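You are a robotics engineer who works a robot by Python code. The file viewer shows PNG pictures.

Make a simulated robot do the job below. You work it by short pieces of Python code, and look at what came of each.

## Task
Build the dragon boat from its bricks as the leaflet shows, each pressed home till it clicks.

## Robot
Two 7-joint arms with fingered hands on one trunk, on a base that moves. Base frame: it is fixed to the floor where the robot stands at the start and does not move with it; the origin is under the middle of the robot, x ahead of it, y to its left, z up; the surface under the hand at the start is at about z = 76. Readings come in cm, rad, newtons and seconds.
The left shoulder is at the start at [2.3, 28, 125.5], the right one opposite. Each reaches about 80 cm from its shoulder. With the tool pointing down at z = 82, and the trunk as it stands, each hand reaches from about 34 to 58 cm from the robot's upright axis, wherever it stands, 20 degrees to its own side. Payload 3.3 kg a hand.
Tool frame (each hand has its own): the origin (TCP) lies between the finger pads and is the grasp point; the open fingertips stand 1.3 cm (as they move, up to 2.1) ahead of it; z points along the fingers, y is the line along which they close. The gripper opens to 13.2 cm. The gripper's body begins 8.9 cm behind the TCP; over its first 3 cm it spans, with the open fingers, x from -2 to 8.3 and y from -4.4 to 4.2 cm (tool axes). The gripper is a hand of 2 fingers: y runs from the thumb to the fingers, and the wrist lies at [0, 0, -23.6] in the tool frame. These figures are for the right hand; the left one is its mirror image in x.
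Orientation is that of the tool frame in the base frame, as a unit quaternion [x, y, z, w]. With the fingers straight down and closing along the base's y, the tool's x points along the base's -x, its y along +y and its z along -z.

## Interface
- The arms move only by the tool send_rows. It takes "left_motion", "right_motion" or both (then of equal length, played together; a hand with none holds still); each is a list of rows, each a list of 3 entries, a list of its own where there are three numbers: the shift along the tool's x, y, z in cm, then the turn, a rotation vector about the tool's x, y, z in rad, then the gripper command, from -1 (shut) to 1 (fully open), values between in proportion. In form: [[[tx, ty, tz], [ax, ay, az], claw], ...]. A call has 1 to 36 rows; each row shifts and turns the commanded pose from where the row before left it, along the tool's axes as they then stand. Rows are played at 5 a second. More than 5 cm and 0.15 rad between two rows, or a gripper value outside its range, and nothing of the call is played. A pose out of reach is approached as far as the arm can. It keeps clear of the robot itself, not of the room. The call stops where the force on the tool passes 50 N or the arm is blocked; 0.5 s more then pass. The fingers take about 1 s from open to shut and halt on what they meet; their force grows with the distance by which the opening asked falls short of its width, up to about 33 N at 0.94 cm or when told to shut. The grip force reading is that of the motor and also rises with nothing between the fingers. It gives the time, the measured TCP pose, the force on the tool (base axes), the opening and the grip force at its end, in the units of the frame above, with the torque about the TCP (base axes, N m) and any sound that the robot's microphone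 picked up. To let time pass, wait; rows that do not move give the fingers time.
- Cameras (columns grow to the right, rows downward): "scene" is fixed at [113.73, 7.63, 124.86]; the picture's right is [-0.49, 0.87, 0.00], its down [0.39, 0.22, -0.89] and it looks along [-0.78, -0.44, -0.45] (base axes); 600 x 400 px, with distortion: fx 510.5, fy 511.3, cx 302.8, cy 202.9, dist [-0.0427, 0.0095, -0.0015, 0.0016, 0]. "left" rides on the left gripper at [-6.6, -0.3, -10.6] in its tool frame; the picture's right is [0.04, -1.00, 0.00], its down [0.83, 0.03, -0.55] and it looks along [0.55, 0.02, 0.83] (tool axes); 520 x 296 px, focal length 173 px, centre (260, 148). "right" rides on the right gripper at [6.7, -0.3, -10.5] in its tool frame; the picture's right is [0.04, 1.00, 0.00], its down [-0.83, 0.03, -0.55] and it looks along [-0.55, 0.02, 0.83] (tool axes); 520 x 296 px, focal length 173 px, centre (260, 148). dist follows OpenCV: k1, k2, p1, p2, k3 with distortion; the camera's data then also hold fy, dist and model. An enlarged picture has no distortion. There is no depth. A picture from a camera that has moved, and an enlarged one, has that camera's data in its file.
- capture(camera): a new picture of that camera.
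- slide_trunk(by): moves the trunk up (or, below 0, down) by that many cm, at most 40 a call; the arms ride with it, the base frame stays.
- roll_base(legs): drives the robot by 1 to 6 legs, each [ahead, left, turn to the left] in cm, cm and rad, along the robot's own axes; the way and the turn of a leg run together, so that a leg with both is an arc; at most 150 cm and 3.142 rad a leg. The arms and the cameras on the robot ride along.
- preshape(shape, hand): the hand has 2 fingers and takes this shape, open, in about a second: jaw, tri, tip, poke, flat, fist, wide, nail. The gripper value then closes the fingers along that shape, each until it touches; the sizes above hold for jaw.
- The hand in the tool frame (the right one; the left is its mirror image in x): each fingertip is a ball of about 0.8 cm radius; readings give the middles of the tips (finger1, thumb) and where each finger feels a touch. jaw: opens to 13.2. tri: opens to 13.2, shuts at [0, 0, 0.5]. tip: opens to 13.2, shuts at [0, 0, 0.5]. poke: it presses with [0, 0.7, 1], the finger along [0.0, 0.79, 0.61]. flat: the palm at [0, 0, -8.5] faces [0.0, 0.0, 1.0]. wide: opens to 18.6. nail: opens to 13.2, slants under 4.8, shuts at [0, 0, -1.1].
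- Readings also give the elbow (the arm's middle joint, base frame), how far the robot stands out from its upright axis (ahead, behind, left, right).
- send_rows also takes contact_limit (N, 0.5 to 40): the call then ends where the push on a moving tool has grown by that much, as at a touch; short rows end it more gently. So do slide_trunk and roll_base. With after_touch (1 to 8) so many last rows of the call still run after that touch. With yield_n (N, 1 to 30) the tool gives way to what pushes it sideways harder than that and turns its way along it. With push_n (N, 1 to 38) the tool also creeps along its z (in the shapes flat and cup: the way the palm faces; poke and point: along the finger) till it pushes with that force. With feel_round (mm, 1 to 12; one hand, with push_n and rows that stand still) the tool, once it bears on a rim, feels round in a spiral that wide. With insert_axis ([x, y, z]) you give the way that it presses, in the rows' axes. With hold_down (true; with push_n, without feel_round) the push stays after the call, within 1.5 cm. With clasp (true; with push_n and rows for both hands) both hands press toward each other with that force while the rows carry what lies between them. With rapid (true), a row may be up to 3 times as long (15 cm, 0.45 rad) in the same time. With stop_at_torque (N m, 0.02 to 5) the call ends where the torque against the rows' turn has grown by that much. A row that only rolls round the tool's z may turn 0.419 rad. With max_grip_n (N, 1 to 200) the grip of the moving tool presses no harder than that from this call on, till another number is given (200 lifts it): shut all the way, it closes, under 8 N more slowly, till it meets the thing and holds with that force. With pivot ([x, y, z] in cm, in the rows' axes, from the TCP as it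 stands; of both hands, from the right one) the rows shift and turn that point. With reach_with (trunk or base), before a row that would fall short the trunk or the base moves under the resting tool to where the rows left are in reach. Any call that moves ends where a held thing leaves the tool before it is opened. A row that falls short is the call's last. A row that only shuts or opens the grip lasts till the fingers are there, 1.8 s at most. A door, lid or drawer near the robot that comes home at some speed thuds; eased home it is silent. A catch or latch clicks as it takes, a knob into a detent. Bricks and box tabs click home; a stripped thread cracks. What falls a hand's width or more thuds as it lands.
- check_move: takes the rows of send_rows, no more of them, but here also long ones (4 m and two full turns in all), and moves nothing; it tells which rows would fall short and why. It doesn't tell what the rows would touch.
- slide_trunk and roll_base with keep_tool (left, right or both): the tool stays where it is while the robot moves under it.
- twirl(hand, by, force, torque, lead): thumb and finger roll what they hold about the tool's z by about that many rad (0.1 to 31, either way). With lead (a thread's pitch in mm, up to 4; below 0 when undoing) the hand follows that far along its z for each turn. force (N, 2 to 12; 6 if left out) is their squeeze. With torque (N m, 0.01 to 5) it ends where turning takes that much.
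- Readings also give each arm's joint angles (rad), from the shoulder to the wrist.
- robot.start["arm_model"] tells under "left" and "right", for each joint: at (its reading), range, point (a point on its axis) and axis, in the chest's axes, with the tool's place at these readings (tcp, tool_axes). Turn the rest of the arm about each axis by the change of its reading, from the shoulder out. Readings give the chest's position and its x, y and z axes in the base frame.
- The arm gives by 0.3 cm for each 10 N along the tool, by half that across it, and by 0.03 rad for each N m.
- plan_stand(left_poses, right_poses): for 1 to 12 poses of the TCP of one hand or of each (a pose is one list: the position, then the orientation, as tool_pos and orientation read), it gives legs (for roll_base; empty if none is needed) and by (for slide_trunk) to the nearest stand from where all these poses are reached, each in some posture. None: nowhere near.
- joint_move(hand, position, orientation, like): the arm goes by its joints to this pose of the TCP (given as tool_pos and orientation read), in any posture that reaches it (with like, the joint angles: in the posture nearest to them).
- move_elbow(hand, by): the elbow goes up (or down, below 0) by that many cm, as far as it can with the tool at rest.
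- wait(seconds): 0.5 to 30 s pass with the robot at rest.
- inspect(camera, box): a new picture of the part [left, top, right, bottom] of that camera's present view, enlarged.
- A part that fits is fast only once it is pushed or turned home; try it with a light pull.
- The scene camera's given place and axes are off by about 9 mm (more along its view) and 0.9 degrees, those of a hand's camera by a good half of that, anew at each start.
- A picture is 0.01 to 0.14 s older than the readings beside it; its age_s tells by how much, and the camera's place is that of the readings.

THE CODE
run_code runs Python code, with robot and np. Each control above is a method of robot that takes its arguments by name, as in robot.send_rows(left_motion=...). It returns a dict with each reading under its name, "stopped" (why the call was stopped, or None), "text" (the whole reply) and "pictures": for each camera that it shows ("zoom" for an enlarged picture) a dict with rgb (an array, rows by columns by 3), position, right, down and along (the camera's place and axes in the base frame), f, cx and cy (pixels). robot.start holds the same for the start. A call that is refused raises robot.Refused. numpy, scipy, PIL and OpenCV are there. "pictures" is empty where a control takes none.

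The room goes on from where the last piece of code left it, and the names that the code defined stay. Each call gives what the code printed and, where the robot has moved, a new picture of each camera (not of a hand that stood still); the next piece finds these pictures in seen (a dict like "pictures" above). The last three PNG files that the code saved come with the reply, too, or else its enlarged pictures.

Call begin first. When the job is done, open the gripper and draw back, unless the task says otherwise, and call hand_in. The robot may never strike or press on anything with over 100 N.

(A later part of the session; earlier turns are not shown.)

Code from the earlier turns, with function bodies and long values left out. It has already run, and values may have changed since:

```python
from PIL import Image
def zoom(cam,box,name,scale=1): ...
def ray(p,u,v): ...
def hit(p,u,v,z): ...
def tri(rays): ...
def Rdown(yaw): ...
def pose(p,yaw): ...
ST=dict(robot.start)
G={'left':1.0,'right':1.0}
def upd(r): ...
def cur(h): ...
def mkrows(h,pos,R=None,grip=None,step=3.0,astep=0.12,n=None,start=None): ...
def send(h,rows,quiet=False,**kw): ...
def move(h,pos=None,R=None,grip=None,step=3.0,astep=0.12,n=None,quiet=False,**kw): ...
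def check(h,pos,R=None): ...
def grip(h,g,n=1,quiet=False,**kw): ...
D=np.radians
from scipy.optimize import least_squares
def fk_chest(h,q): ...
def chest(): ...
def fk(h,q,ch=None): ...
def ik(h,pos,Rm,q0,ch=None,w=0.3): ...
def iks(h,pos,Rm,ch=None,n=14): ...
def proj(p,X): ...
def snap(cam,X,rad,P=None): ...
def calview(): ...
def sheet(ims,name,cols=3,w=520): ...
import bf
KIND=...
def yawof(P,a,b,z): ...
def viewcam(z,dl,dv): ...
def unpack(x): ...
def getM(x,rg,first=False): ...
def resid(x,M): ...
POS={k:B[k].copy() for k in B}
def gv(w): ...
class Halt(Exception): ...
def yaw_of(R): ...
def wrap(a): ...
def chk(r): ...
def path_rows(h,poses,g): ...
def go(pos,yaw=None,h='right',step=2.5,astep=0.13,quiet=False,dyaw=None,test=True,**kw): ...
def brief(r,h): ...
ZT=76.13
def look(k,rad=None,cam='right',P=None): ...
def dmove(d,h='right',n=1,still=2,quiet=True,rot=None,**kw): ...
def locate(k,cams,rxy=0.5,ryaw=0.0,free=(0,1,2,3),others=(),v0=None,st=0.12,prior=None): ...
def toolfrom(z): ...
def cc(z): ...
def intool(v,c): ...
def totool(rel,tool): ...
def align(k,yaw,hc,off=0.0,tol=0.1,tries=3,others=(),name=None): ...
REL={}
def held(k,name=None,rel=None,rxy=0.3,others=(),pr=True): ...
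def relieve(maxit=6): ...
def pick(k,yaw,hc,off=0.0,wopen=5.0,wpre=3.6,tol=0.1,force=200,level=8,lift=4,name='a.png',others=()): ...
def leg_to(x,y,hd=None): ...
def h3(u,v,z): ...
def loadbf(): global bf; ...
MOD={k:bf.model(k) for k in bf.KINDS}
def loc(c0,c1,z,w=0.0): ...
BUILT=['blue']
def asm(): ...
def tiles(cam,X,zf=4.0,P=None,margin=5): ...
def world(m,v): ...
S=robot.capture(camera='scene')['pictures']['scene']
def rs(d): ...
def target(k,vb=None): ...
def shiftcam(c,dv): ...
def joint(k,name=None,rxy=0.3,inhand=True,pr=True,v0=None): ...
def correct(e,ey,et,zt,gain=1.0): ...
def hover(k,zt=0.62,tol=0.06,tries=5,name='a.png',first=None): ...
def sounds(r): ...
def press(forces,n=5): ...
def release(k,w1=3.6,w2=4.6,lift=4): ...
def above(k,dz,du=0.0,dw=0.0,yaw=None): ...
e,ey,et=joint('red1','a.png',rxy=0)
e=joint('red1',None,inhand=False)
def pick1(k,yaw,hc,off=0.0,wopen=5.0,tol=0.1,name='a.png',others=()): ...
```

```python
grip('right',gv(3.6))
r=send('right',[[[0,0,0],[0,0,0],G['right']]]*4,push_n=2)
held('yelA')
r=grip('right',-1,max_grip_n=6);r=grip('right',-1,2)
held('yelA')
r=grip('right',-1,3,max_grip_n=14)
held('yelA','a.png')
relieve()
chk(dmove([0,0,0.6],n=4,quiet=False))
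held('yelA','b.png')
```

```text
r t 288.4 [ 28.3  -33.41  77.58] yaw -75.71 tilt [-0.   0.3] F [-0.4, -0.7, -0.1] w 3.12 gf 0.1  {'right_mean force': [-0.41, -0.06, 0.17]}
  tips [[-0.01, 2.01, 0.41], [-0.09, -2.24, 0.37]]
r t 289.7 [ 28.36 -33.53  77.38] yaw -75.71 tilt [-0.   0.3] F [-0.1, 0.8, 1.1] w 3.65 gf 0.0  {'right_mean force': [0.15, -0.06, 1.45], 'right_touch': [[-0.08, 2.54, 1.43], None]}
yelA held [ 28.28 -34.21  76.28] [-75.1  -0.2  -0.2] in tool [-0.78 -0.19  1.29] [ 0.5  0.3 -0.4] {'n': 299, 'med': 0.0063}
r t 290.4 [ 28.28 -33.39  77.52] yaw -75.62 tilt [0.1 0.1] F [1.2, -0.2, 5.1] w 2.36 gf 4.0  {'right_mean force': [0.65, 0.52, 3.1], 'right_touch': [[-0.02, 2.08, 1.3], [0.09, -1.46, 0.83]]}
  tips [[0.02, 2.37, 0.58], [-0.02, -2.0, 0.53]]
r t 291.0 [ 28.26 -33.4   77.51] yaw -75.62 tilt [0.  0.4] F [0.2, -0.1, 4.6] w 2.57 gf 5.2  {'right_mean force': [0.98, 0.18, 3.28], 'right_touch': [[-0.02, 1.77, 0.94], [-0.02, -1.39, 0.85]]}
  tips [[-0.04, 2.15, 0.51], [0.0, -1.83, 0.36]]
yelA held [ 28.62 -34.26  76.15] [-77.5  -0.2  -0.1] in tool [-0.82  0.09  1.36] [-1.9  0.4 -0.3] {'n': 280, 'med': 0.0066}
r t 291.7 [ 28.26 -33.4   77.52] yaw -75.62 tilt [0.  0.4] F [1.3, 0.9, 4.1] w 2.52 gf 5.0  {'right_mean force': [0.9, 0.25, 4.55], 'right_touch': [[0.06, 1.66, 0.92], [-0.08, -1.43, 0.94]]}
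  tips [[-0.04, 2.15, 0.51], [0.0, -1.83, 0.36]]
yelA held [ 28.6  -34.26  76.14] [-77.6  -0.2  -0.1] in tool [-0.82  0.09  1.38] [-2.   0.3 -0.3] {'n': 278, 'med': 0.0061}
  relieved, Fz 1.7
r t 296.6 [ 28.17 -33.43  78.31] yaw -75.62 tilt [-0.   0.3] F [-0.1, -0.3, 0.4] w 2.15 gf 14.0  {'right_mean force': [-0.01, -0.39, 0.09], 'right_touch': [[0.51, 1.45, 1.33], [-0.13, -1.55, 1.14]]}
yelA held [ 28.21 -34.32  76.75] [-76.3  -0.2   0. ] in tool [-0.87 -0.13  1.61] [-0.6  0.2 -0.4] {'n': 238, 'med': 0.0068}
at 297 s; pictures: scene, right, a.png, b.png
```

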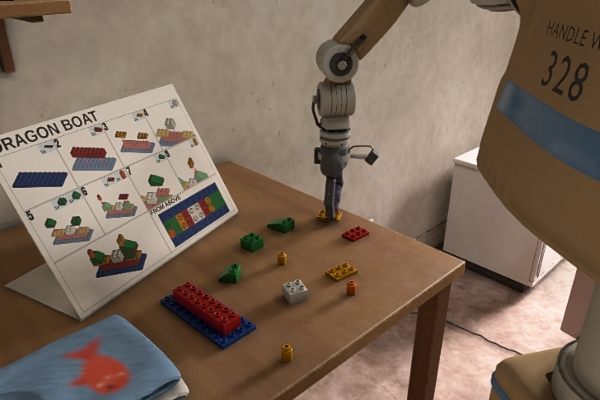

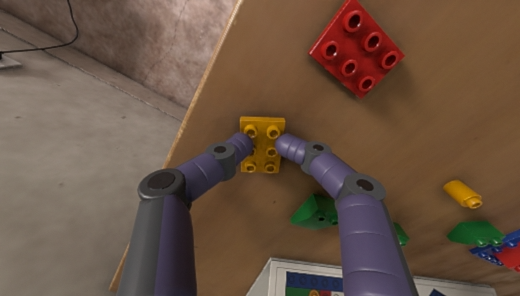

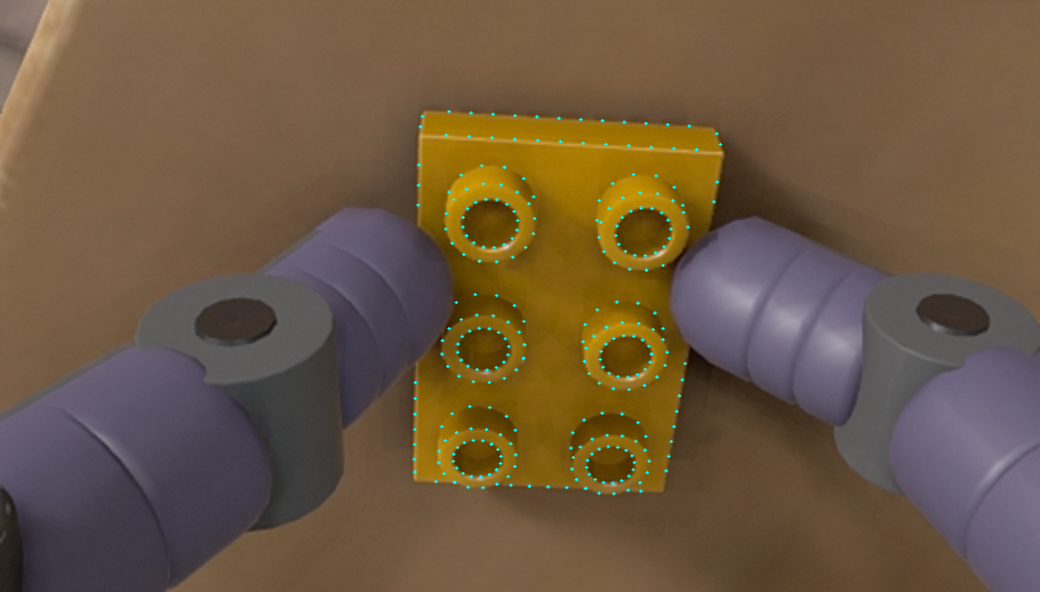

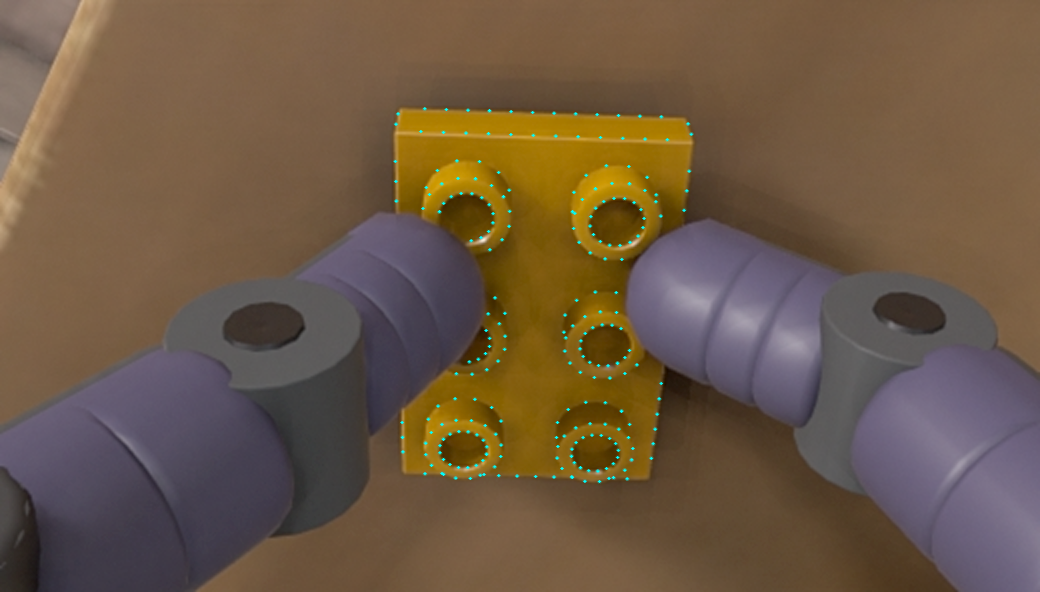

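```python
r=upd(robot.wait(seconds=3));brief(r,'right');held('yelA')
for d in ([0.6,0,0],[-0.6,0,0],[0,0.6,0],[0,-0.6,0]): dmove(d,still=0)
r=dmove([0,0,0],quiet=False);print(r['right_fingertips']);held('yelA','a.png')
zoom('scene',[305,197,355,230],'b.png',2)
```

```text
r t 299.6 [ 28.18 -33.43  78.3 ] yaw -75.62 tilt [-0.   0.3] F [-0.8, 0.2, -0.3] w 2.15 gf 14.3  {'right_mean force': [0.12, -0.12, 0.07], 'right_touch': [[0.46, 1.44, 1.33], [-0.22, -1.56, 1.23]]}
yelA held [ 28.22 -34.31  76.75] [-76.2  -0.1  -0. ] in tool [-0.86 -0.13  1.61] [-0.6  0.2 -0.3] {'n': 236, 'med': 0.0067}
r t 302.7 [ 28.18 -33.49  78.4 ] yaw -75.62 tilt [-0.   0.3] F [0.4, 0.0, -0.1] w 2.15 gf 14.4  {'right_mean force': [-0.09, 0.0, -0.23], 'right_touch': [[0.53, 1.45, 1.26], [-0.11, -1.61, 1.24]]}
[[-0.05, 1.57, 0.41], [-0.04, -1.47, 0.32]]
yelA held [ 28.37 -34.39  76.77] [-76.   -0.1  -0.1] in tool [-0.87 -0.13  1.62] [-0.4  0.3 -0.3] {'n': 238, 'med': 0.0068}
at 303 s; pictures: scene, a.png, b.png
```

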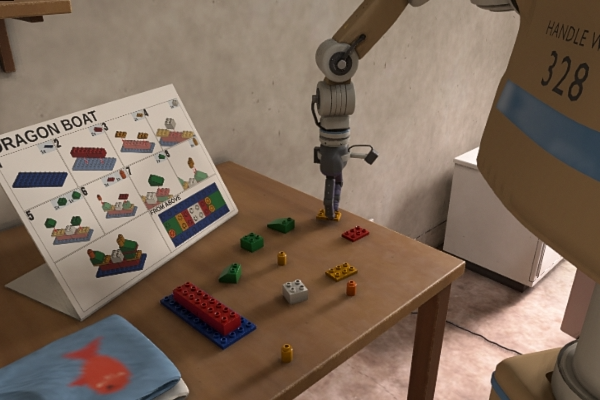

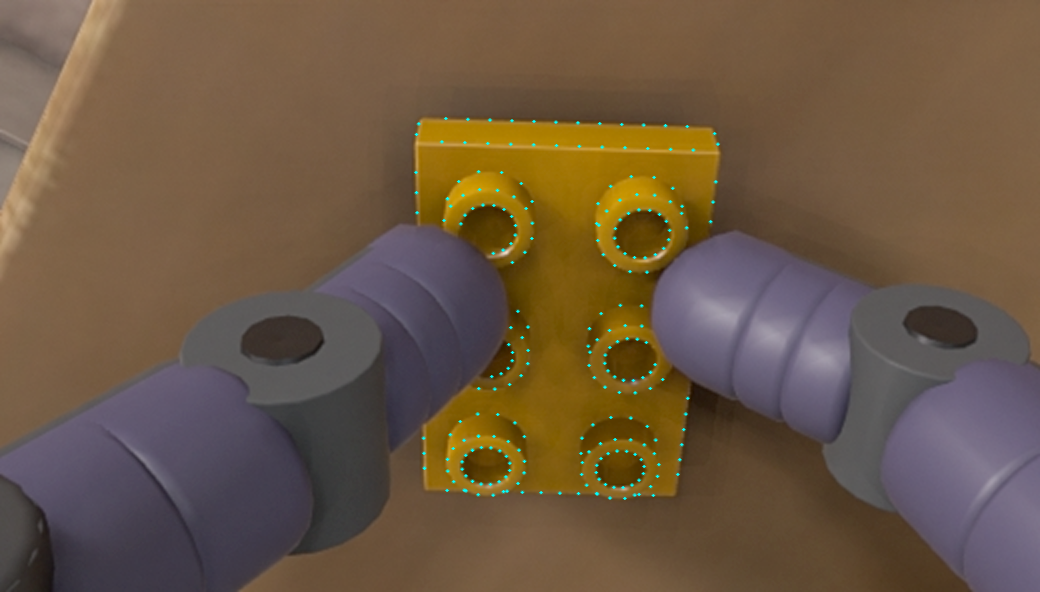

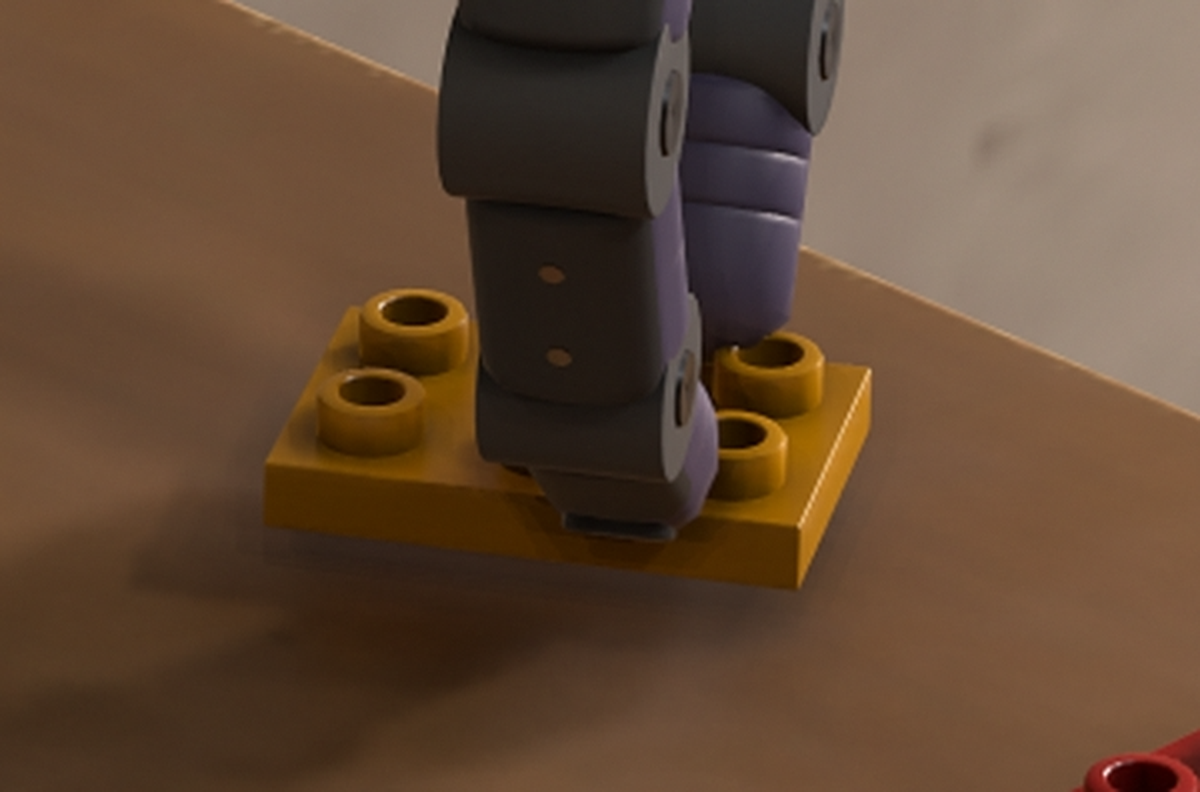

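```python
chk(dmove([0,0,4],n=6));held('yelA')
yb=POS['blue'][3]
go([46,-38,83],D(-90),step=1.5,quiet=True);go(above('yelA',2.5),yb,step=1.5);dmove([0,0,-0.6],n=5)
e,ey,et=hover('yelA',tries=4)
```

```text
yelA held [ 28.2  -34.37  80.61] [-75.9   0.1   0.3] in tool [-0.88 -0.13  1.64] [-0.4 -0.  -0.1] {'n': 236, 'med': 0.0074}
r t 311.3 [ 65.12 -41.14  82.97] yaw -104.38 tilt [ 0.1 -0.3] F [-0.1, -0.5, 0.9] w 1.63 gf 14.1  {'right_touch': [[-0.01, 0.76, 1.11], [0.0, -1.4, 1.2]]}
yelA err u,w,z [ 0.13 -0.11  1.88] yaw -0.5 tilt u,w [ 4.8 -6.1] | hand only [ 0.15 -0.11  1.86] | plate [ 66.34 -36.48] -103.9 | rel [-0.86 -0.2   1.8 ] {'Ha': (1289, 0.008), 'Hh': (300, 0.006), 'Sa': (4659, 0.012), 'Sh': (408, 0.01)}
Traceback (most recent call last):
  File "code58", line 4, in <module>
    e,ey,et=hover('yelA',tries=4)
            ~~~~~^^^^^^^^^^^^^^^^
  File "code48", line 10, in hover
    correct(e,ey,et,zt,1.0 if (i==0 or np.abs(e[:2]).max()>0.2) else 0.7)
    ~~~~~~~^^^^^^^^^^^^^^^^^^^^^^^^^^^^^^^^^^^^^^^^^^^^^^^^^^^^^^^^^^^^^^
  File "code48", line 5, in correct
    return chk(dmove(d,rot=rv,n=max(2,int(np.ceil(np.linalg.norm(d)/0.2)))))
  File "code24", line 7, in chk
    if r['stopped'] or bad: raise Halt(str(r['stopped'])+str([r[k] for k in bad]))
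                            ^^^^^^^^^^^^^^^^^^^^^^^^^^^^^^^^^^^^^^^^^^^^^^^^^^^^^^
Halt: stopped in row 5 (right hand): the held thing left the tool; the commanded pose is now the measured one[]
at 314 s; pictures: scene, right, a.png
```

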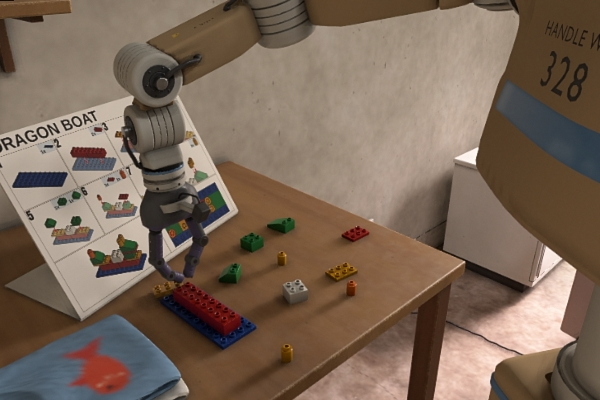

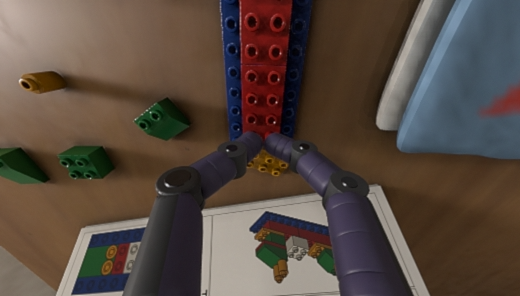

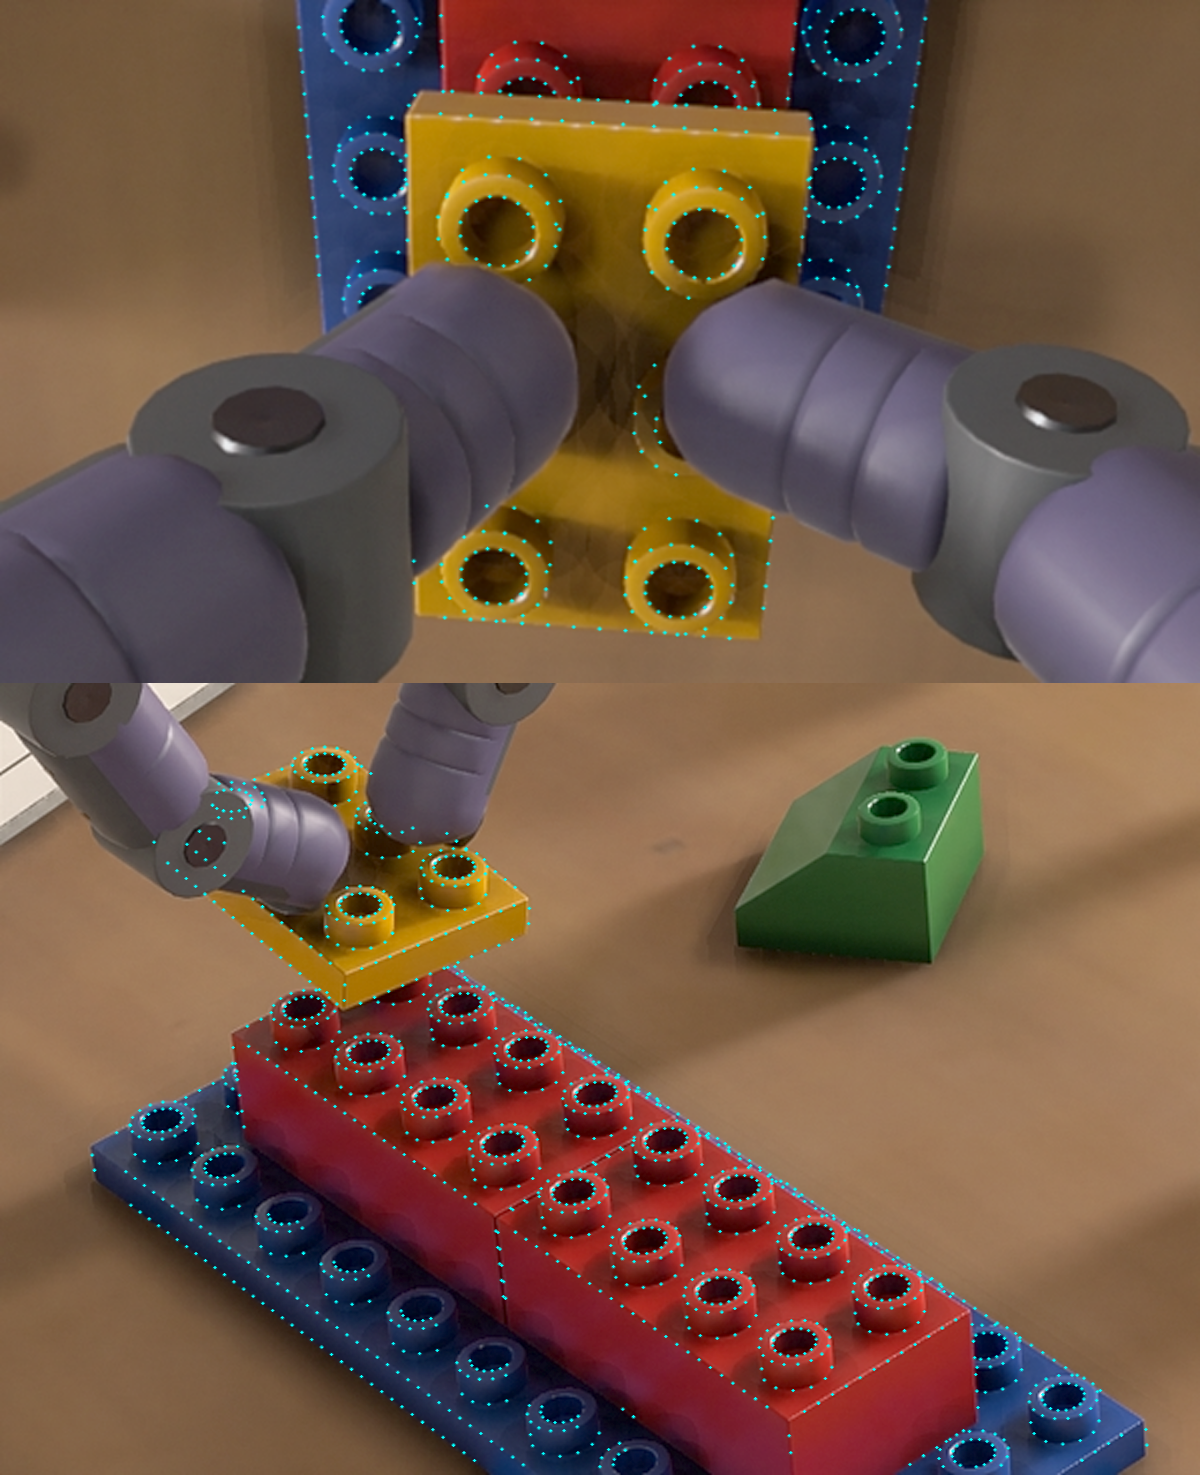

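```python
print(ST['text'] if 'text' in ST else '')
chk(dmove([0,0,3],n=4));grip('right',gv(5.0),max_grip_n=200)
go([64.5,-43,85],POS['blue'][3]);dmove([0,0,-0.3],n=3)
z=snap('right',[64.5,-46,76.8],5);Image.fromarray(z['rgb']).resize((1040,592),Image.LANCZOS).save('a.png');zc=cc(z)
zoom('scene',[130,260,230,327],'b.png',2)
```

```text
time_s: 314.3
left_tool_pos: [111.71, 25.12, 107.75]
left_orientation: [0.959, -0.283, 0.001, 0.001]
left_ft_force: [0.0, -0.4, -0.6]
left_wrist_torque: [-0.03, -0.01, -0.02]
left_width: 0.01
left_grip_force: 33.5
left_shape: jaw
left_fingertips: [[-0.05, 0.4, 0.54], [0.02, -0.48, 0.31]]
left_joint angles: [2.775, 1.114, -2.433, 2.335, -1.461, 0.494, 1.295]
left_elbow: [110.7, 46.55, 138.42]
right_tool_pos: [65.46, -41.2, 81.95]
right_orientation: [0.789, 0.613, 0.011, -0.03]
right_ft_force: [-0.2, -0.6, 0.4]
right_wrist_torque: [-0.02, -0.03, -0.03]
right_width: 0.0
right_grip_force: 2.5
right_shape: jaw
right_fingertips: [[0.01, 0.87, 0.49], [0.05, -0.84, 0.48]]
right_joint angles: [1.398, 0.616, -1.857, 0.97, -1.203, 0.134, 1.374]
right_elbow: [51.38, -30.82, 120.41]
right joints allow a turn about the tool's z of: [1.92, -4.712]
trunk travel left (down, up): [-53.9, 22.2]
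robot x, y, heading: [64.57, 17.37, -0.833]
stands out: [50.2, 31.0, 60.6, 49.2]
chest position: [65.17, 17.15, 125.56]
chest axes: [[0.6723, -0.7401, -0.0155], [0.7402, 0.6724, -0.0002], [0.0105, -0.0113, 0.9999]]
stopped in row 5 (right hand): the held thing left the tool; the commanded pose is now the measured one
r t 316.6 [ 65.43 -41.13  85.06] yaw -104.36 tilt [3.5 1.1] F [0.5, -0.8, -0.6] w 4.94 gf 0.1  {'right_mean force': [0.05, -0.03, 0.08]}
  tips [[-0.05, 3.2, 0.53], [0.03, -3.43, 0.49]]
r t 317.3 [ 64.55 -43.2   84.98] yaw -103.72 tilt [-0.  -0.2] F [0.5, -1.0, -1.2] w 4.99 gf 0.1
at 318 s; pictures: scene, right, a.png, b.png
```

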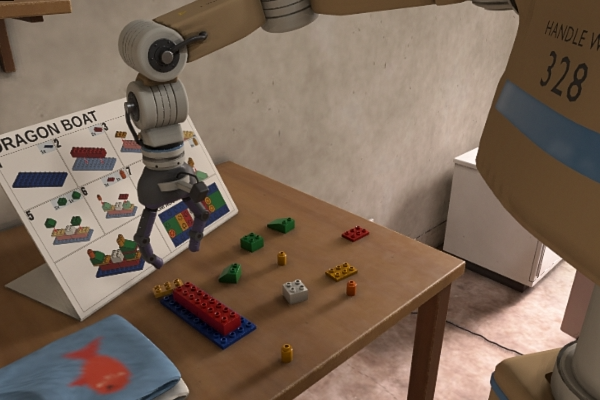

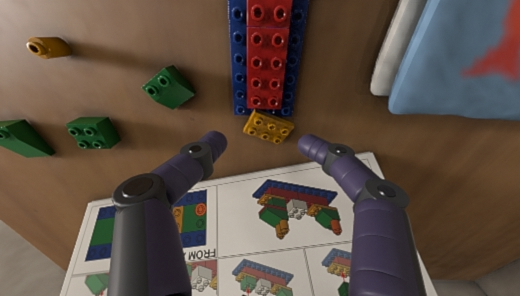

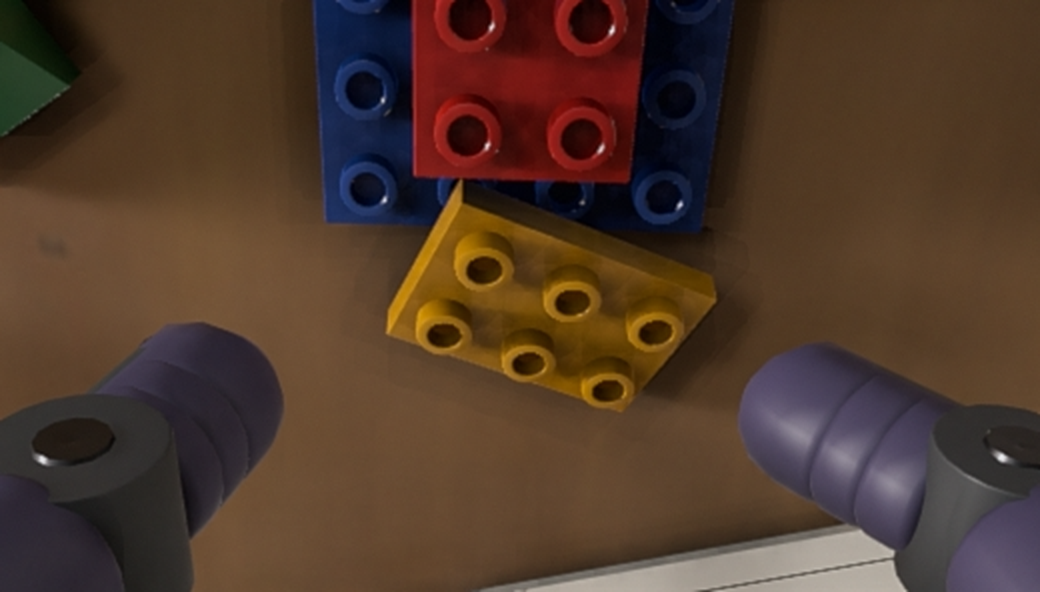

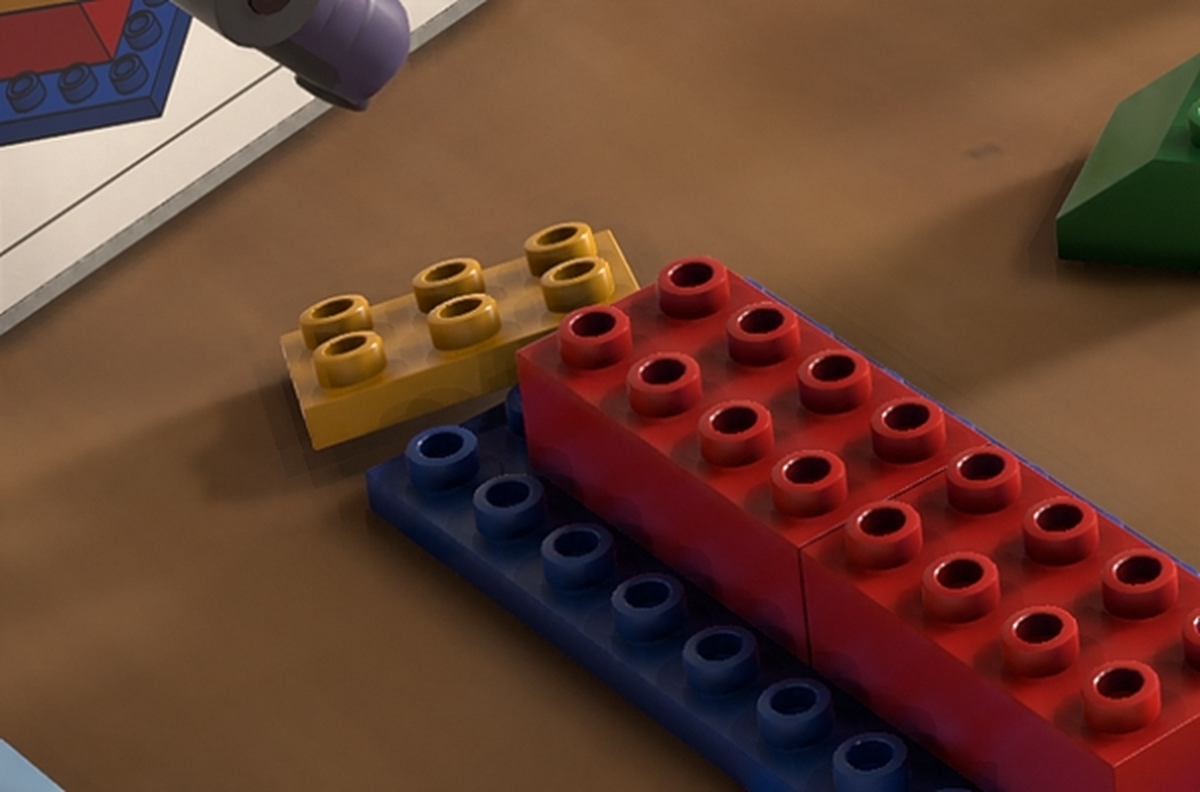

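```python
st=[(484,269),(572,299),(654,330),(443,334),(527,361),(608,388)]
m=MOD['p23'];L3=np.array([[x,y,1.02] for y in(.8,-.8) for x in(-1.6,0,1.6)])
s=least_squares(lambda v:(bf.prj(zc,L3@bf.Rp(v).T+v[:3])-np.array(st)/2).ravel(),[64.3,-45.8,76.5,D(-35),0.2,0.1]);print(s.x,s.cost)
Sx=tiles('scene',world(m,s.x),6,S)
A=asm()
v,info=bf.fit(m,s.x,[zc]+Sx,free=range(6),others=[(A,POS['blue'])]);print(v[:3],np.degrees(v[3:]),info)
vb,info=bf.fit(A,POS['blue'],tiles('scene',world(A,POS['blue']),5,S),others=[(m,v)]);print(vb,np.degrees(vb[3]),info)
POS['yelA']=v;POS['blue']=vb
print('top centre',v[:3]+bf.Rp(v)@[0,0,1.02], 'leaflet',hit(zc,255,295,ZT),hit(zc,425,263,ZT))
Image.fromarray(bf.overlay(zc,[(m,v),(A,vb)])).save('a.png')
```

```text
[ 6.49527314e+01 -4.54831932e+01  7.68275146e+01 -6.54382818e-01
  2.67357260e-01 -5.57533928e-02] 0.4209131414705465
[ 64.97093385 -45.53336001  76.84638945] [-37.49931857  14.82938441  -3.72553541] {'n': 547, 'med': 0.0144}
[ 66.343761   -36.47547569  76.13        -1.81339069   0.
   0.        ] -103.89963324332177 {'n': 2679, 'med': 0.0123}
top centre [ 64.90539495 -45.79423566  77.83028403] leaflet [ 62.82825968 -52.78541888  76.13      ] [ 70.16149471 -52.59941924  76.13      ]
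at 318 s; pictures: a.png
```

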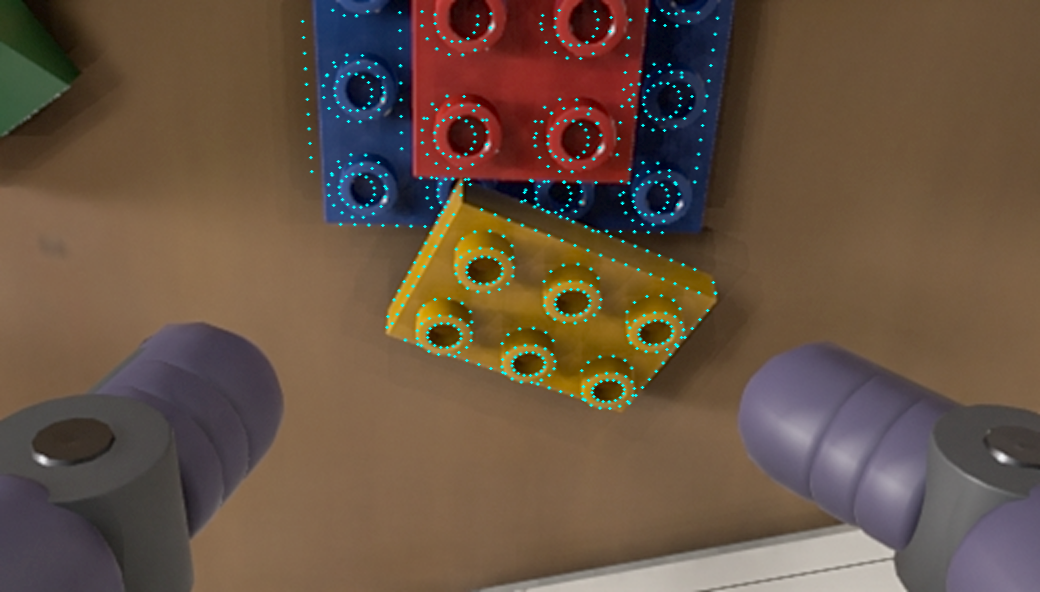

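```python
grip('right',gv(0.5));grip('right',gv(0.5),2)
go([64.9,-45.75,81],D(-127.5));dmove([0,0,-0.6],n=5,quiet=False)
p,R=cur('right');dmove([64.9-p[0],-45.75-p[1],79.6-p[2]],n=4,quiet=False)
r=dmove([0,0,-1.2],n=14,still=0,contact_limit=1.5,quiet=False)
zoom('scene',[130,245,230,312],'a.png',2)
if r['stopped']:
    U=bf.Rp(POS['blue'])[:,0]
    r=dmove(U*1.9,n=12,still=2,push_n=2,quiet=False)
    zoom('scene',[120,245,220,312],'b.png',2)
```

```text
r t 320.0 [ 64.62 -43.14  84.49] yaw -103.72 tilt [-0.1 -0.1] F [0.0, -0.2, 0.3] w 0.54 gf 0.0  {'right_mean force': [0.09, -0.03, -0.01]}
  tips [[0.02, 1.02, 0.5], [-0.03, -1.09, 0.48]]
r t 320.5 [ 64.62 -43.14  84.49] yaw -103.72 tilt [-0.1 -0.1] F [0.2, 0.5, 0.3] w 0.51 gf 0.1  {'right_mean force': [0.31, 0.13, 0.03]}
  tips [[0.02, 1.02, 0.5], [-0.03, -1.09, 0.48]]
r t 321.9 [ 64.93 -45.56  81.18] yaw -127.54 tilt [0.2 0.2] F [-0.1, -0.3, 0.1] w 0.51 gf 0.0  
r t 324.2 [ 64.87 -45.67  80.42] yaw -127.54 tilt [0.2 0.2] F [1.4, -0.1, -0.4] w 0.51 gf 0.0  {'right_mean force': [0.02, 0.24, 0.1]}
r t 325.5 [ 64.88 -45.7   79.59] yaw -127.43 tilt [0.2 0.2] F [-0.2, 0.0, 0.2] w 0.51 gf 0.0  {'right_mean force': [-0.15, 0.48, -0.09]}
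r t 328.3 [ 64.73 -45.9   78.74] yaw -127.54 tilt [0.2 0.2] F [-0.7, 0.0, 0.5] w 0.5 gf 0.0 STOP stopped in row 11 (right hand): the force on the tool changed by as much as was asked; the commanded pose now lies on the row's line, as far along as the tool got {'stopped in row 11 (right hand)': "the force on the tool changed by as much as was asked; the commanded pose now lies on the row's line, as far along as the tool got"}
r t 331.4 [ 64.19 -47.64  78.68] yaw -127.54 tilt [0.2 0.2] F [-0.2, -0.4, 0.8] w 0.48 gf 0.1  {'right_mean force': [-0.44, 0.03, -0.44]}
at 331 s; pictures: scene, right, a.png, b.png
```

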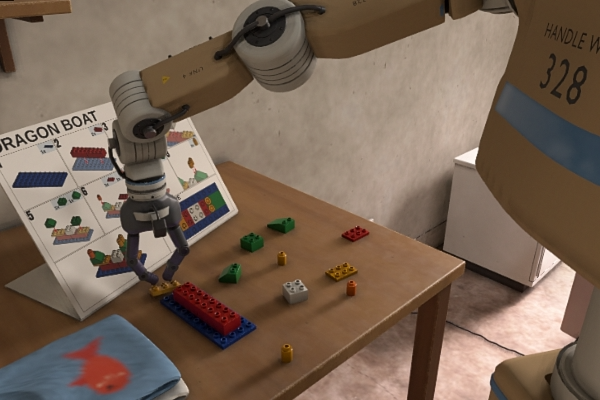

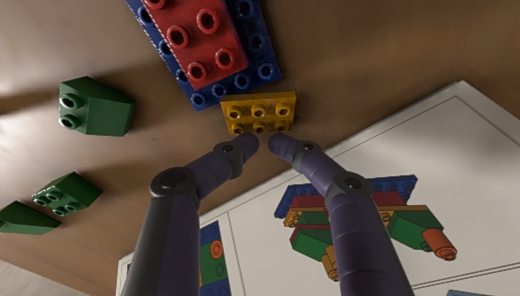

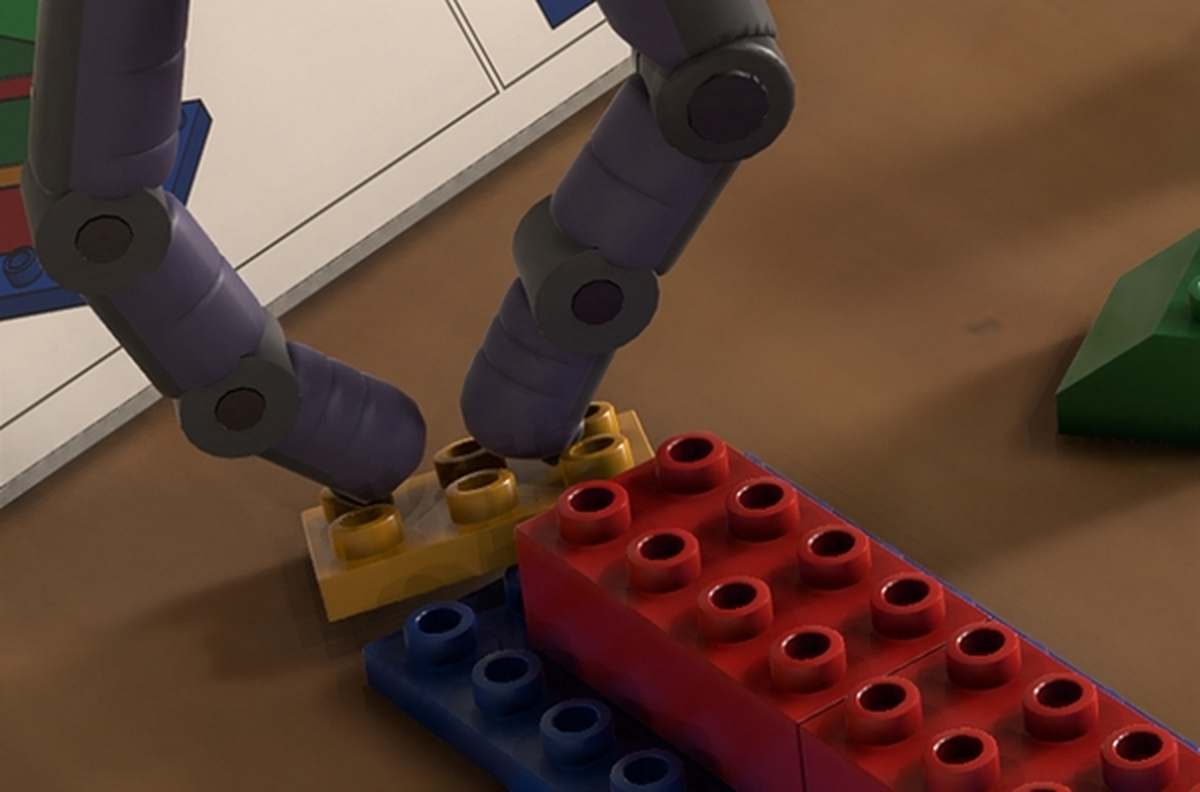

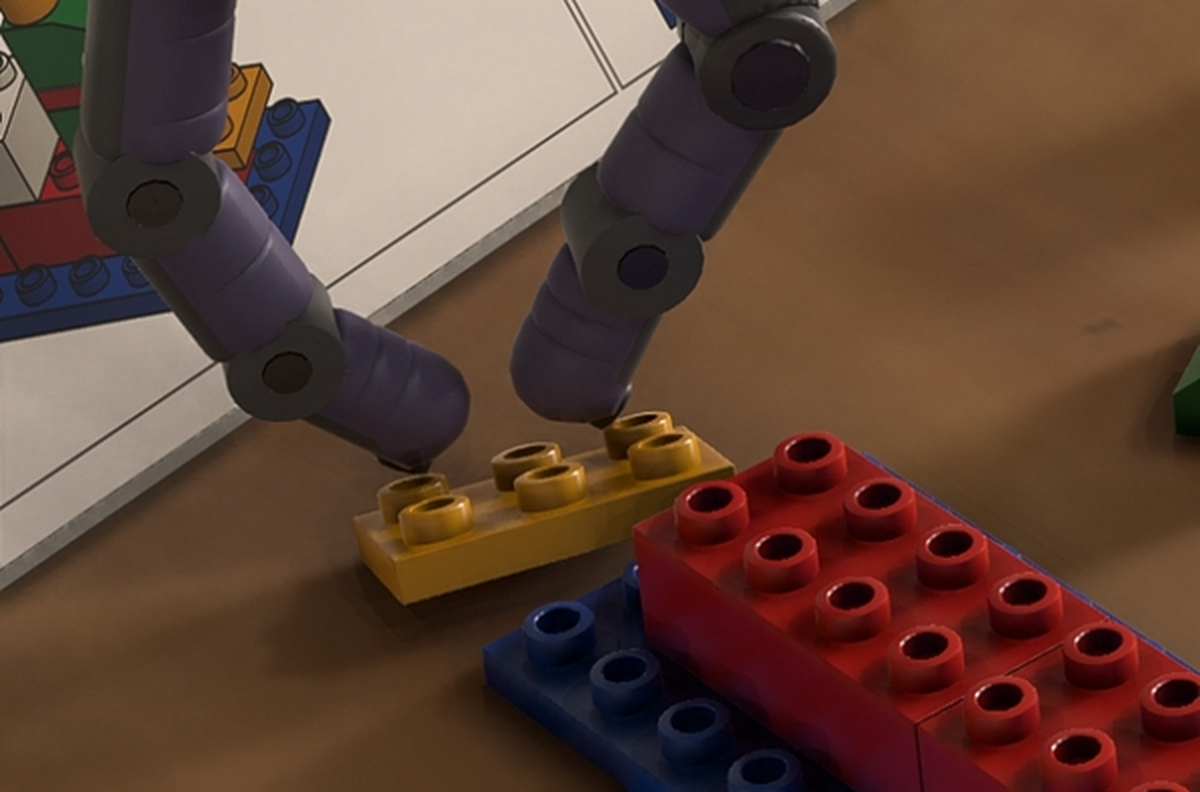

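```python
print(ST['right_joint angles'])
chk(dmove([0.4,1.2,2.5],n=4))
z=snap('right',[64.8,-46.2,77.2],4);zc=cc(z)
Sx=tiles('scene',world(m,POS['yelA']),6,S)
v0=POS['yelA'].copy();v0[:3]+=[-0.1,-0.5,0]
v0=bf.coarse(m,v0,[zc],rxy=0.8,ryaw=0.14,st=0.1)
v,info=bf.fit(m,v0,[zc],free=range(6),rngs=(.3,.25,.2,.15,.1,.06,.04));print(v[:3],np.degrees(v[3:]),info)
v2,info=bf.fit(m,v,Sx,free=(0,1,3,4,5),rngs=(.2,.15,.1,.06,.04),others=[(A,POS['blue'])]);print(v2[:3],np.degrees(v2[3:]),info)
Image.fromarray(bf.overlay(zc,[(m,v)])).save('a.png');Image.fromarray(bf.overlay(Sx[0],[(m,v2),(A,POS['blue'])])).save('b.png')
```

```text
[1.299, 0.351, -2.288, 0.321, -0.949, 0.623, 1.67]
[ 65.07098944 -46.09189541  76.74312062] [-32.20233512  17.36022191 -10.92859244] {'n': 279, 'med': 0.0066}
[ 65.02090744 -46.0180416   76.74312062] [-31.94094835  17.28579084 -10.80952199] {'n': 272, 'med': 0.0109}
at 333 s; pictures: scene, right, a.png, b.png
```

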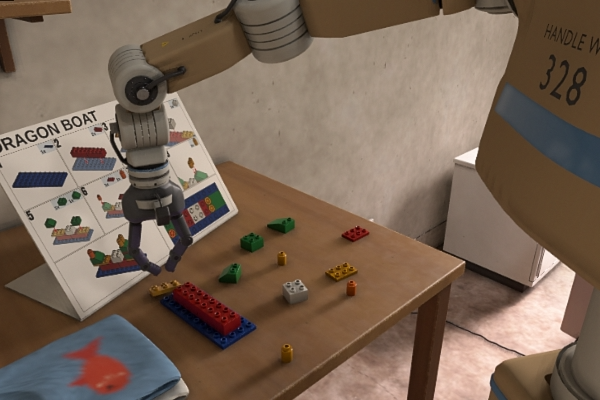

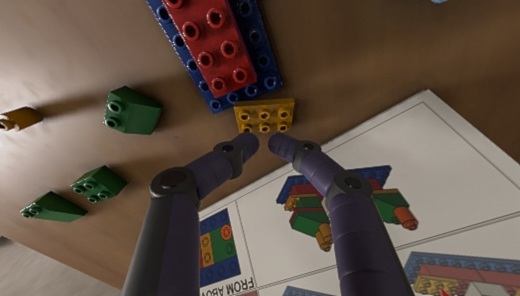

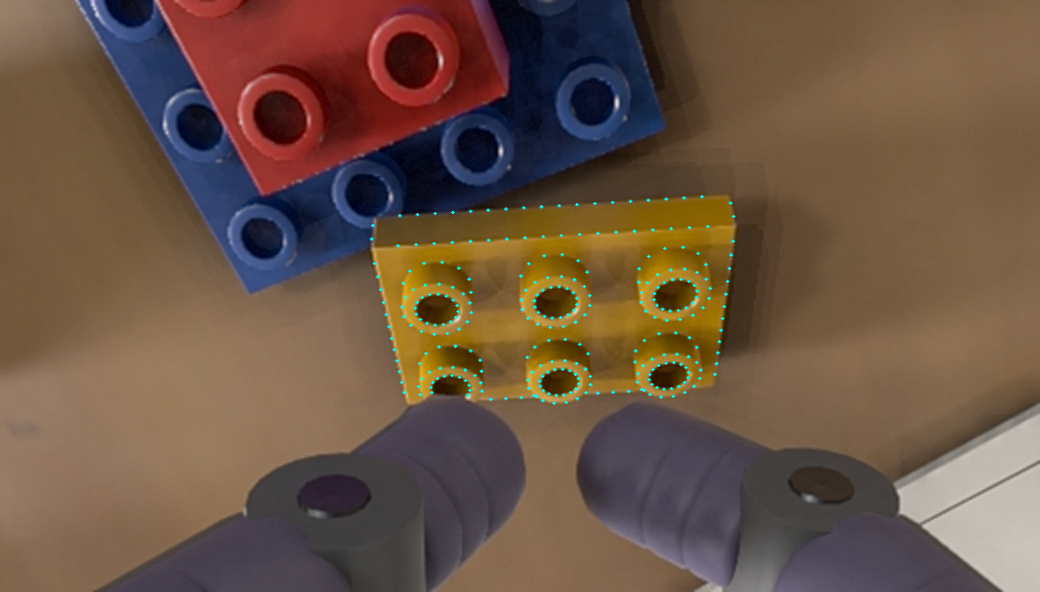

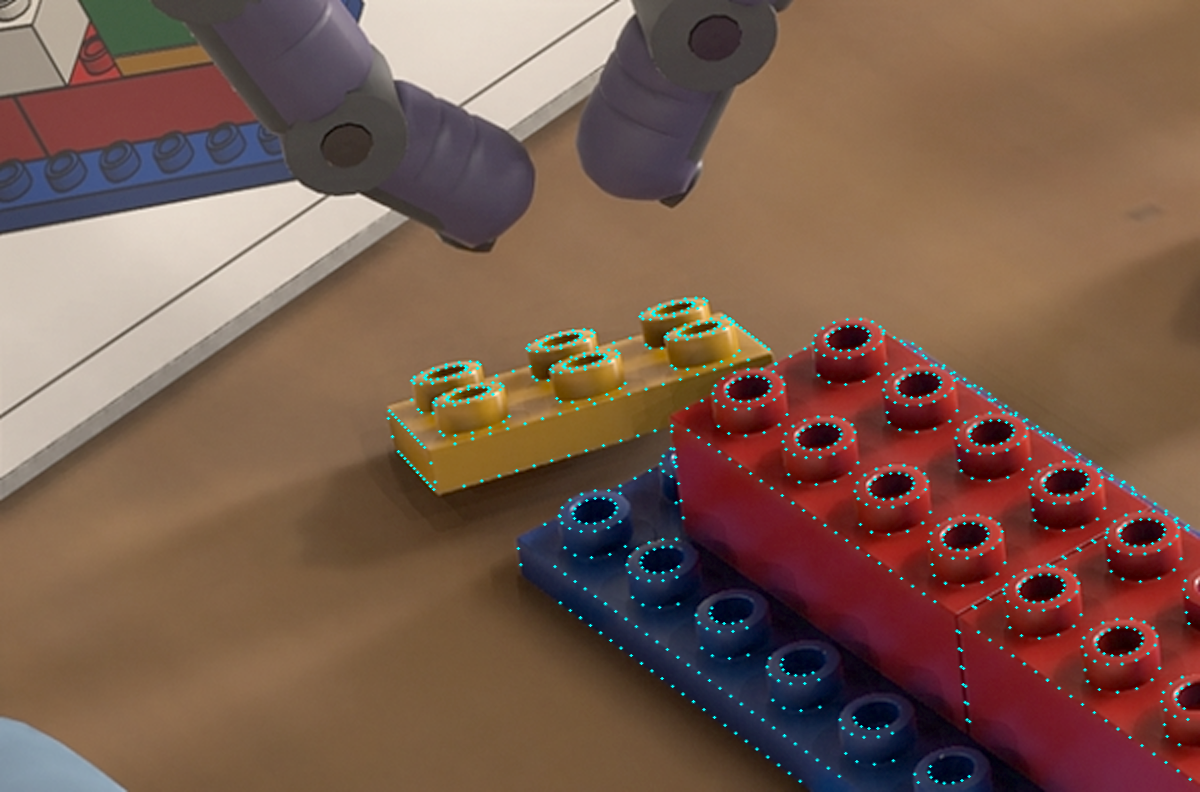

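```python
POS['yelA']=v2.copy()
chk(dmove([0,1.5,3],n=4))
r=upd(robot.slide_trunk(by=-7,keep_tool='right'));brief(r,'right');print(r['right_joint angles'],r['chest position'])
grip('right',gv(5.8))
yw=v2[3]-np.pi/2
gp=v2[:3]+bf.Rp(v2)@[0,-0.45,0.32];print(gp)
go([gp[0],gp[1],80.6],yw);dmove([0,0,-0.5],n=4)
for zt in (78.6,77.75):
    z=snap('right',v2[:3]+[0,0,.5],3.6);zc=cc(z)
    v=bf.coarse(m,v2,[zc],rxy=0.3,ryaw=0,st=0.1);v,info=bf.fit(m,v,[zc],free=(0,1,2));print(v[:3],info)
    tgt=np.r_[gp[:2],zt]+(v[:3]-v2[:3]);d=tgt-zc['tool'][0];print(d)
    r=dmove(d,n=8,contact_limit=3,quiet=False)
    if r['stopped']: break
Image.fromarray(snap('right',v2[:3]+[0,0,.5],4.5)['rgb']).resize((1040,592),Image.LANCZOS).save('a.png')
zoom('scene',[120,245,220,312],'b.png',2)
```

```text
r t 335.9 [ 64.68 -44.7   84.16] yaw -127.54 tilt [0.2 0.2] F [-0.8, -0.1, 0.5] w 0.48 gf 0.1  
[1.607, 0.724, -1.78, 1.08, -1.393, 0.101, 1.754] [65.45, 16.96, 118.59]
r t 337.4 [ 64.81 -44.83  84.16] yaw -127.54 tilt [0.2 0.2] F [-0.7, 0.0, -0.2] w 5.73 gf 0.0  {'right_mean force': [0.14, -0.15, 0.18]}
  tips [[-0.02, 3.65, 0.55], [0.03, -3.84, 0.53]]
[ 64.73867711 -46.47052639  76.88631126]
r t 338.3 [ 64.63 -46.51  80.58] yaw -122.00 tilt [-0.1 -0.1] F [-0.5, -0.3, 0.0] w 5.74 gf 0.1  
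[ 65.11043638 -45.98775207  76.79861021] {'n': 296, 'med': 0.0064}
[ 0.03357445  0.07971832 -1.46247473]
r t 341.7 [ 64.61 -46.43  78.77] yaw -122.10 tilt [-0.4 -0.2] F [0.9, 0.0, 0.3] w 5.74 gf 0.0  {'right_mean force': [0.27, -0.21, -0.05]}
[ 65.07569898 -46.01664984  76.77782981] {'n': 292, 'med': 0.0076}
[ 0.10894702 -0.00875811 -0.90598742]
r t 343.9 [ 64.73 -46.26  77.77] yaw -122.10 tilt [-0.4 -0.1] F [-0.5, -0.3, 0.2] w 5.74 gf 0.1  {'right_mean force': [-0.09, -0.16, -0.05]}
at 344 s; pictures: scene, right, left, a.png, b.png
```

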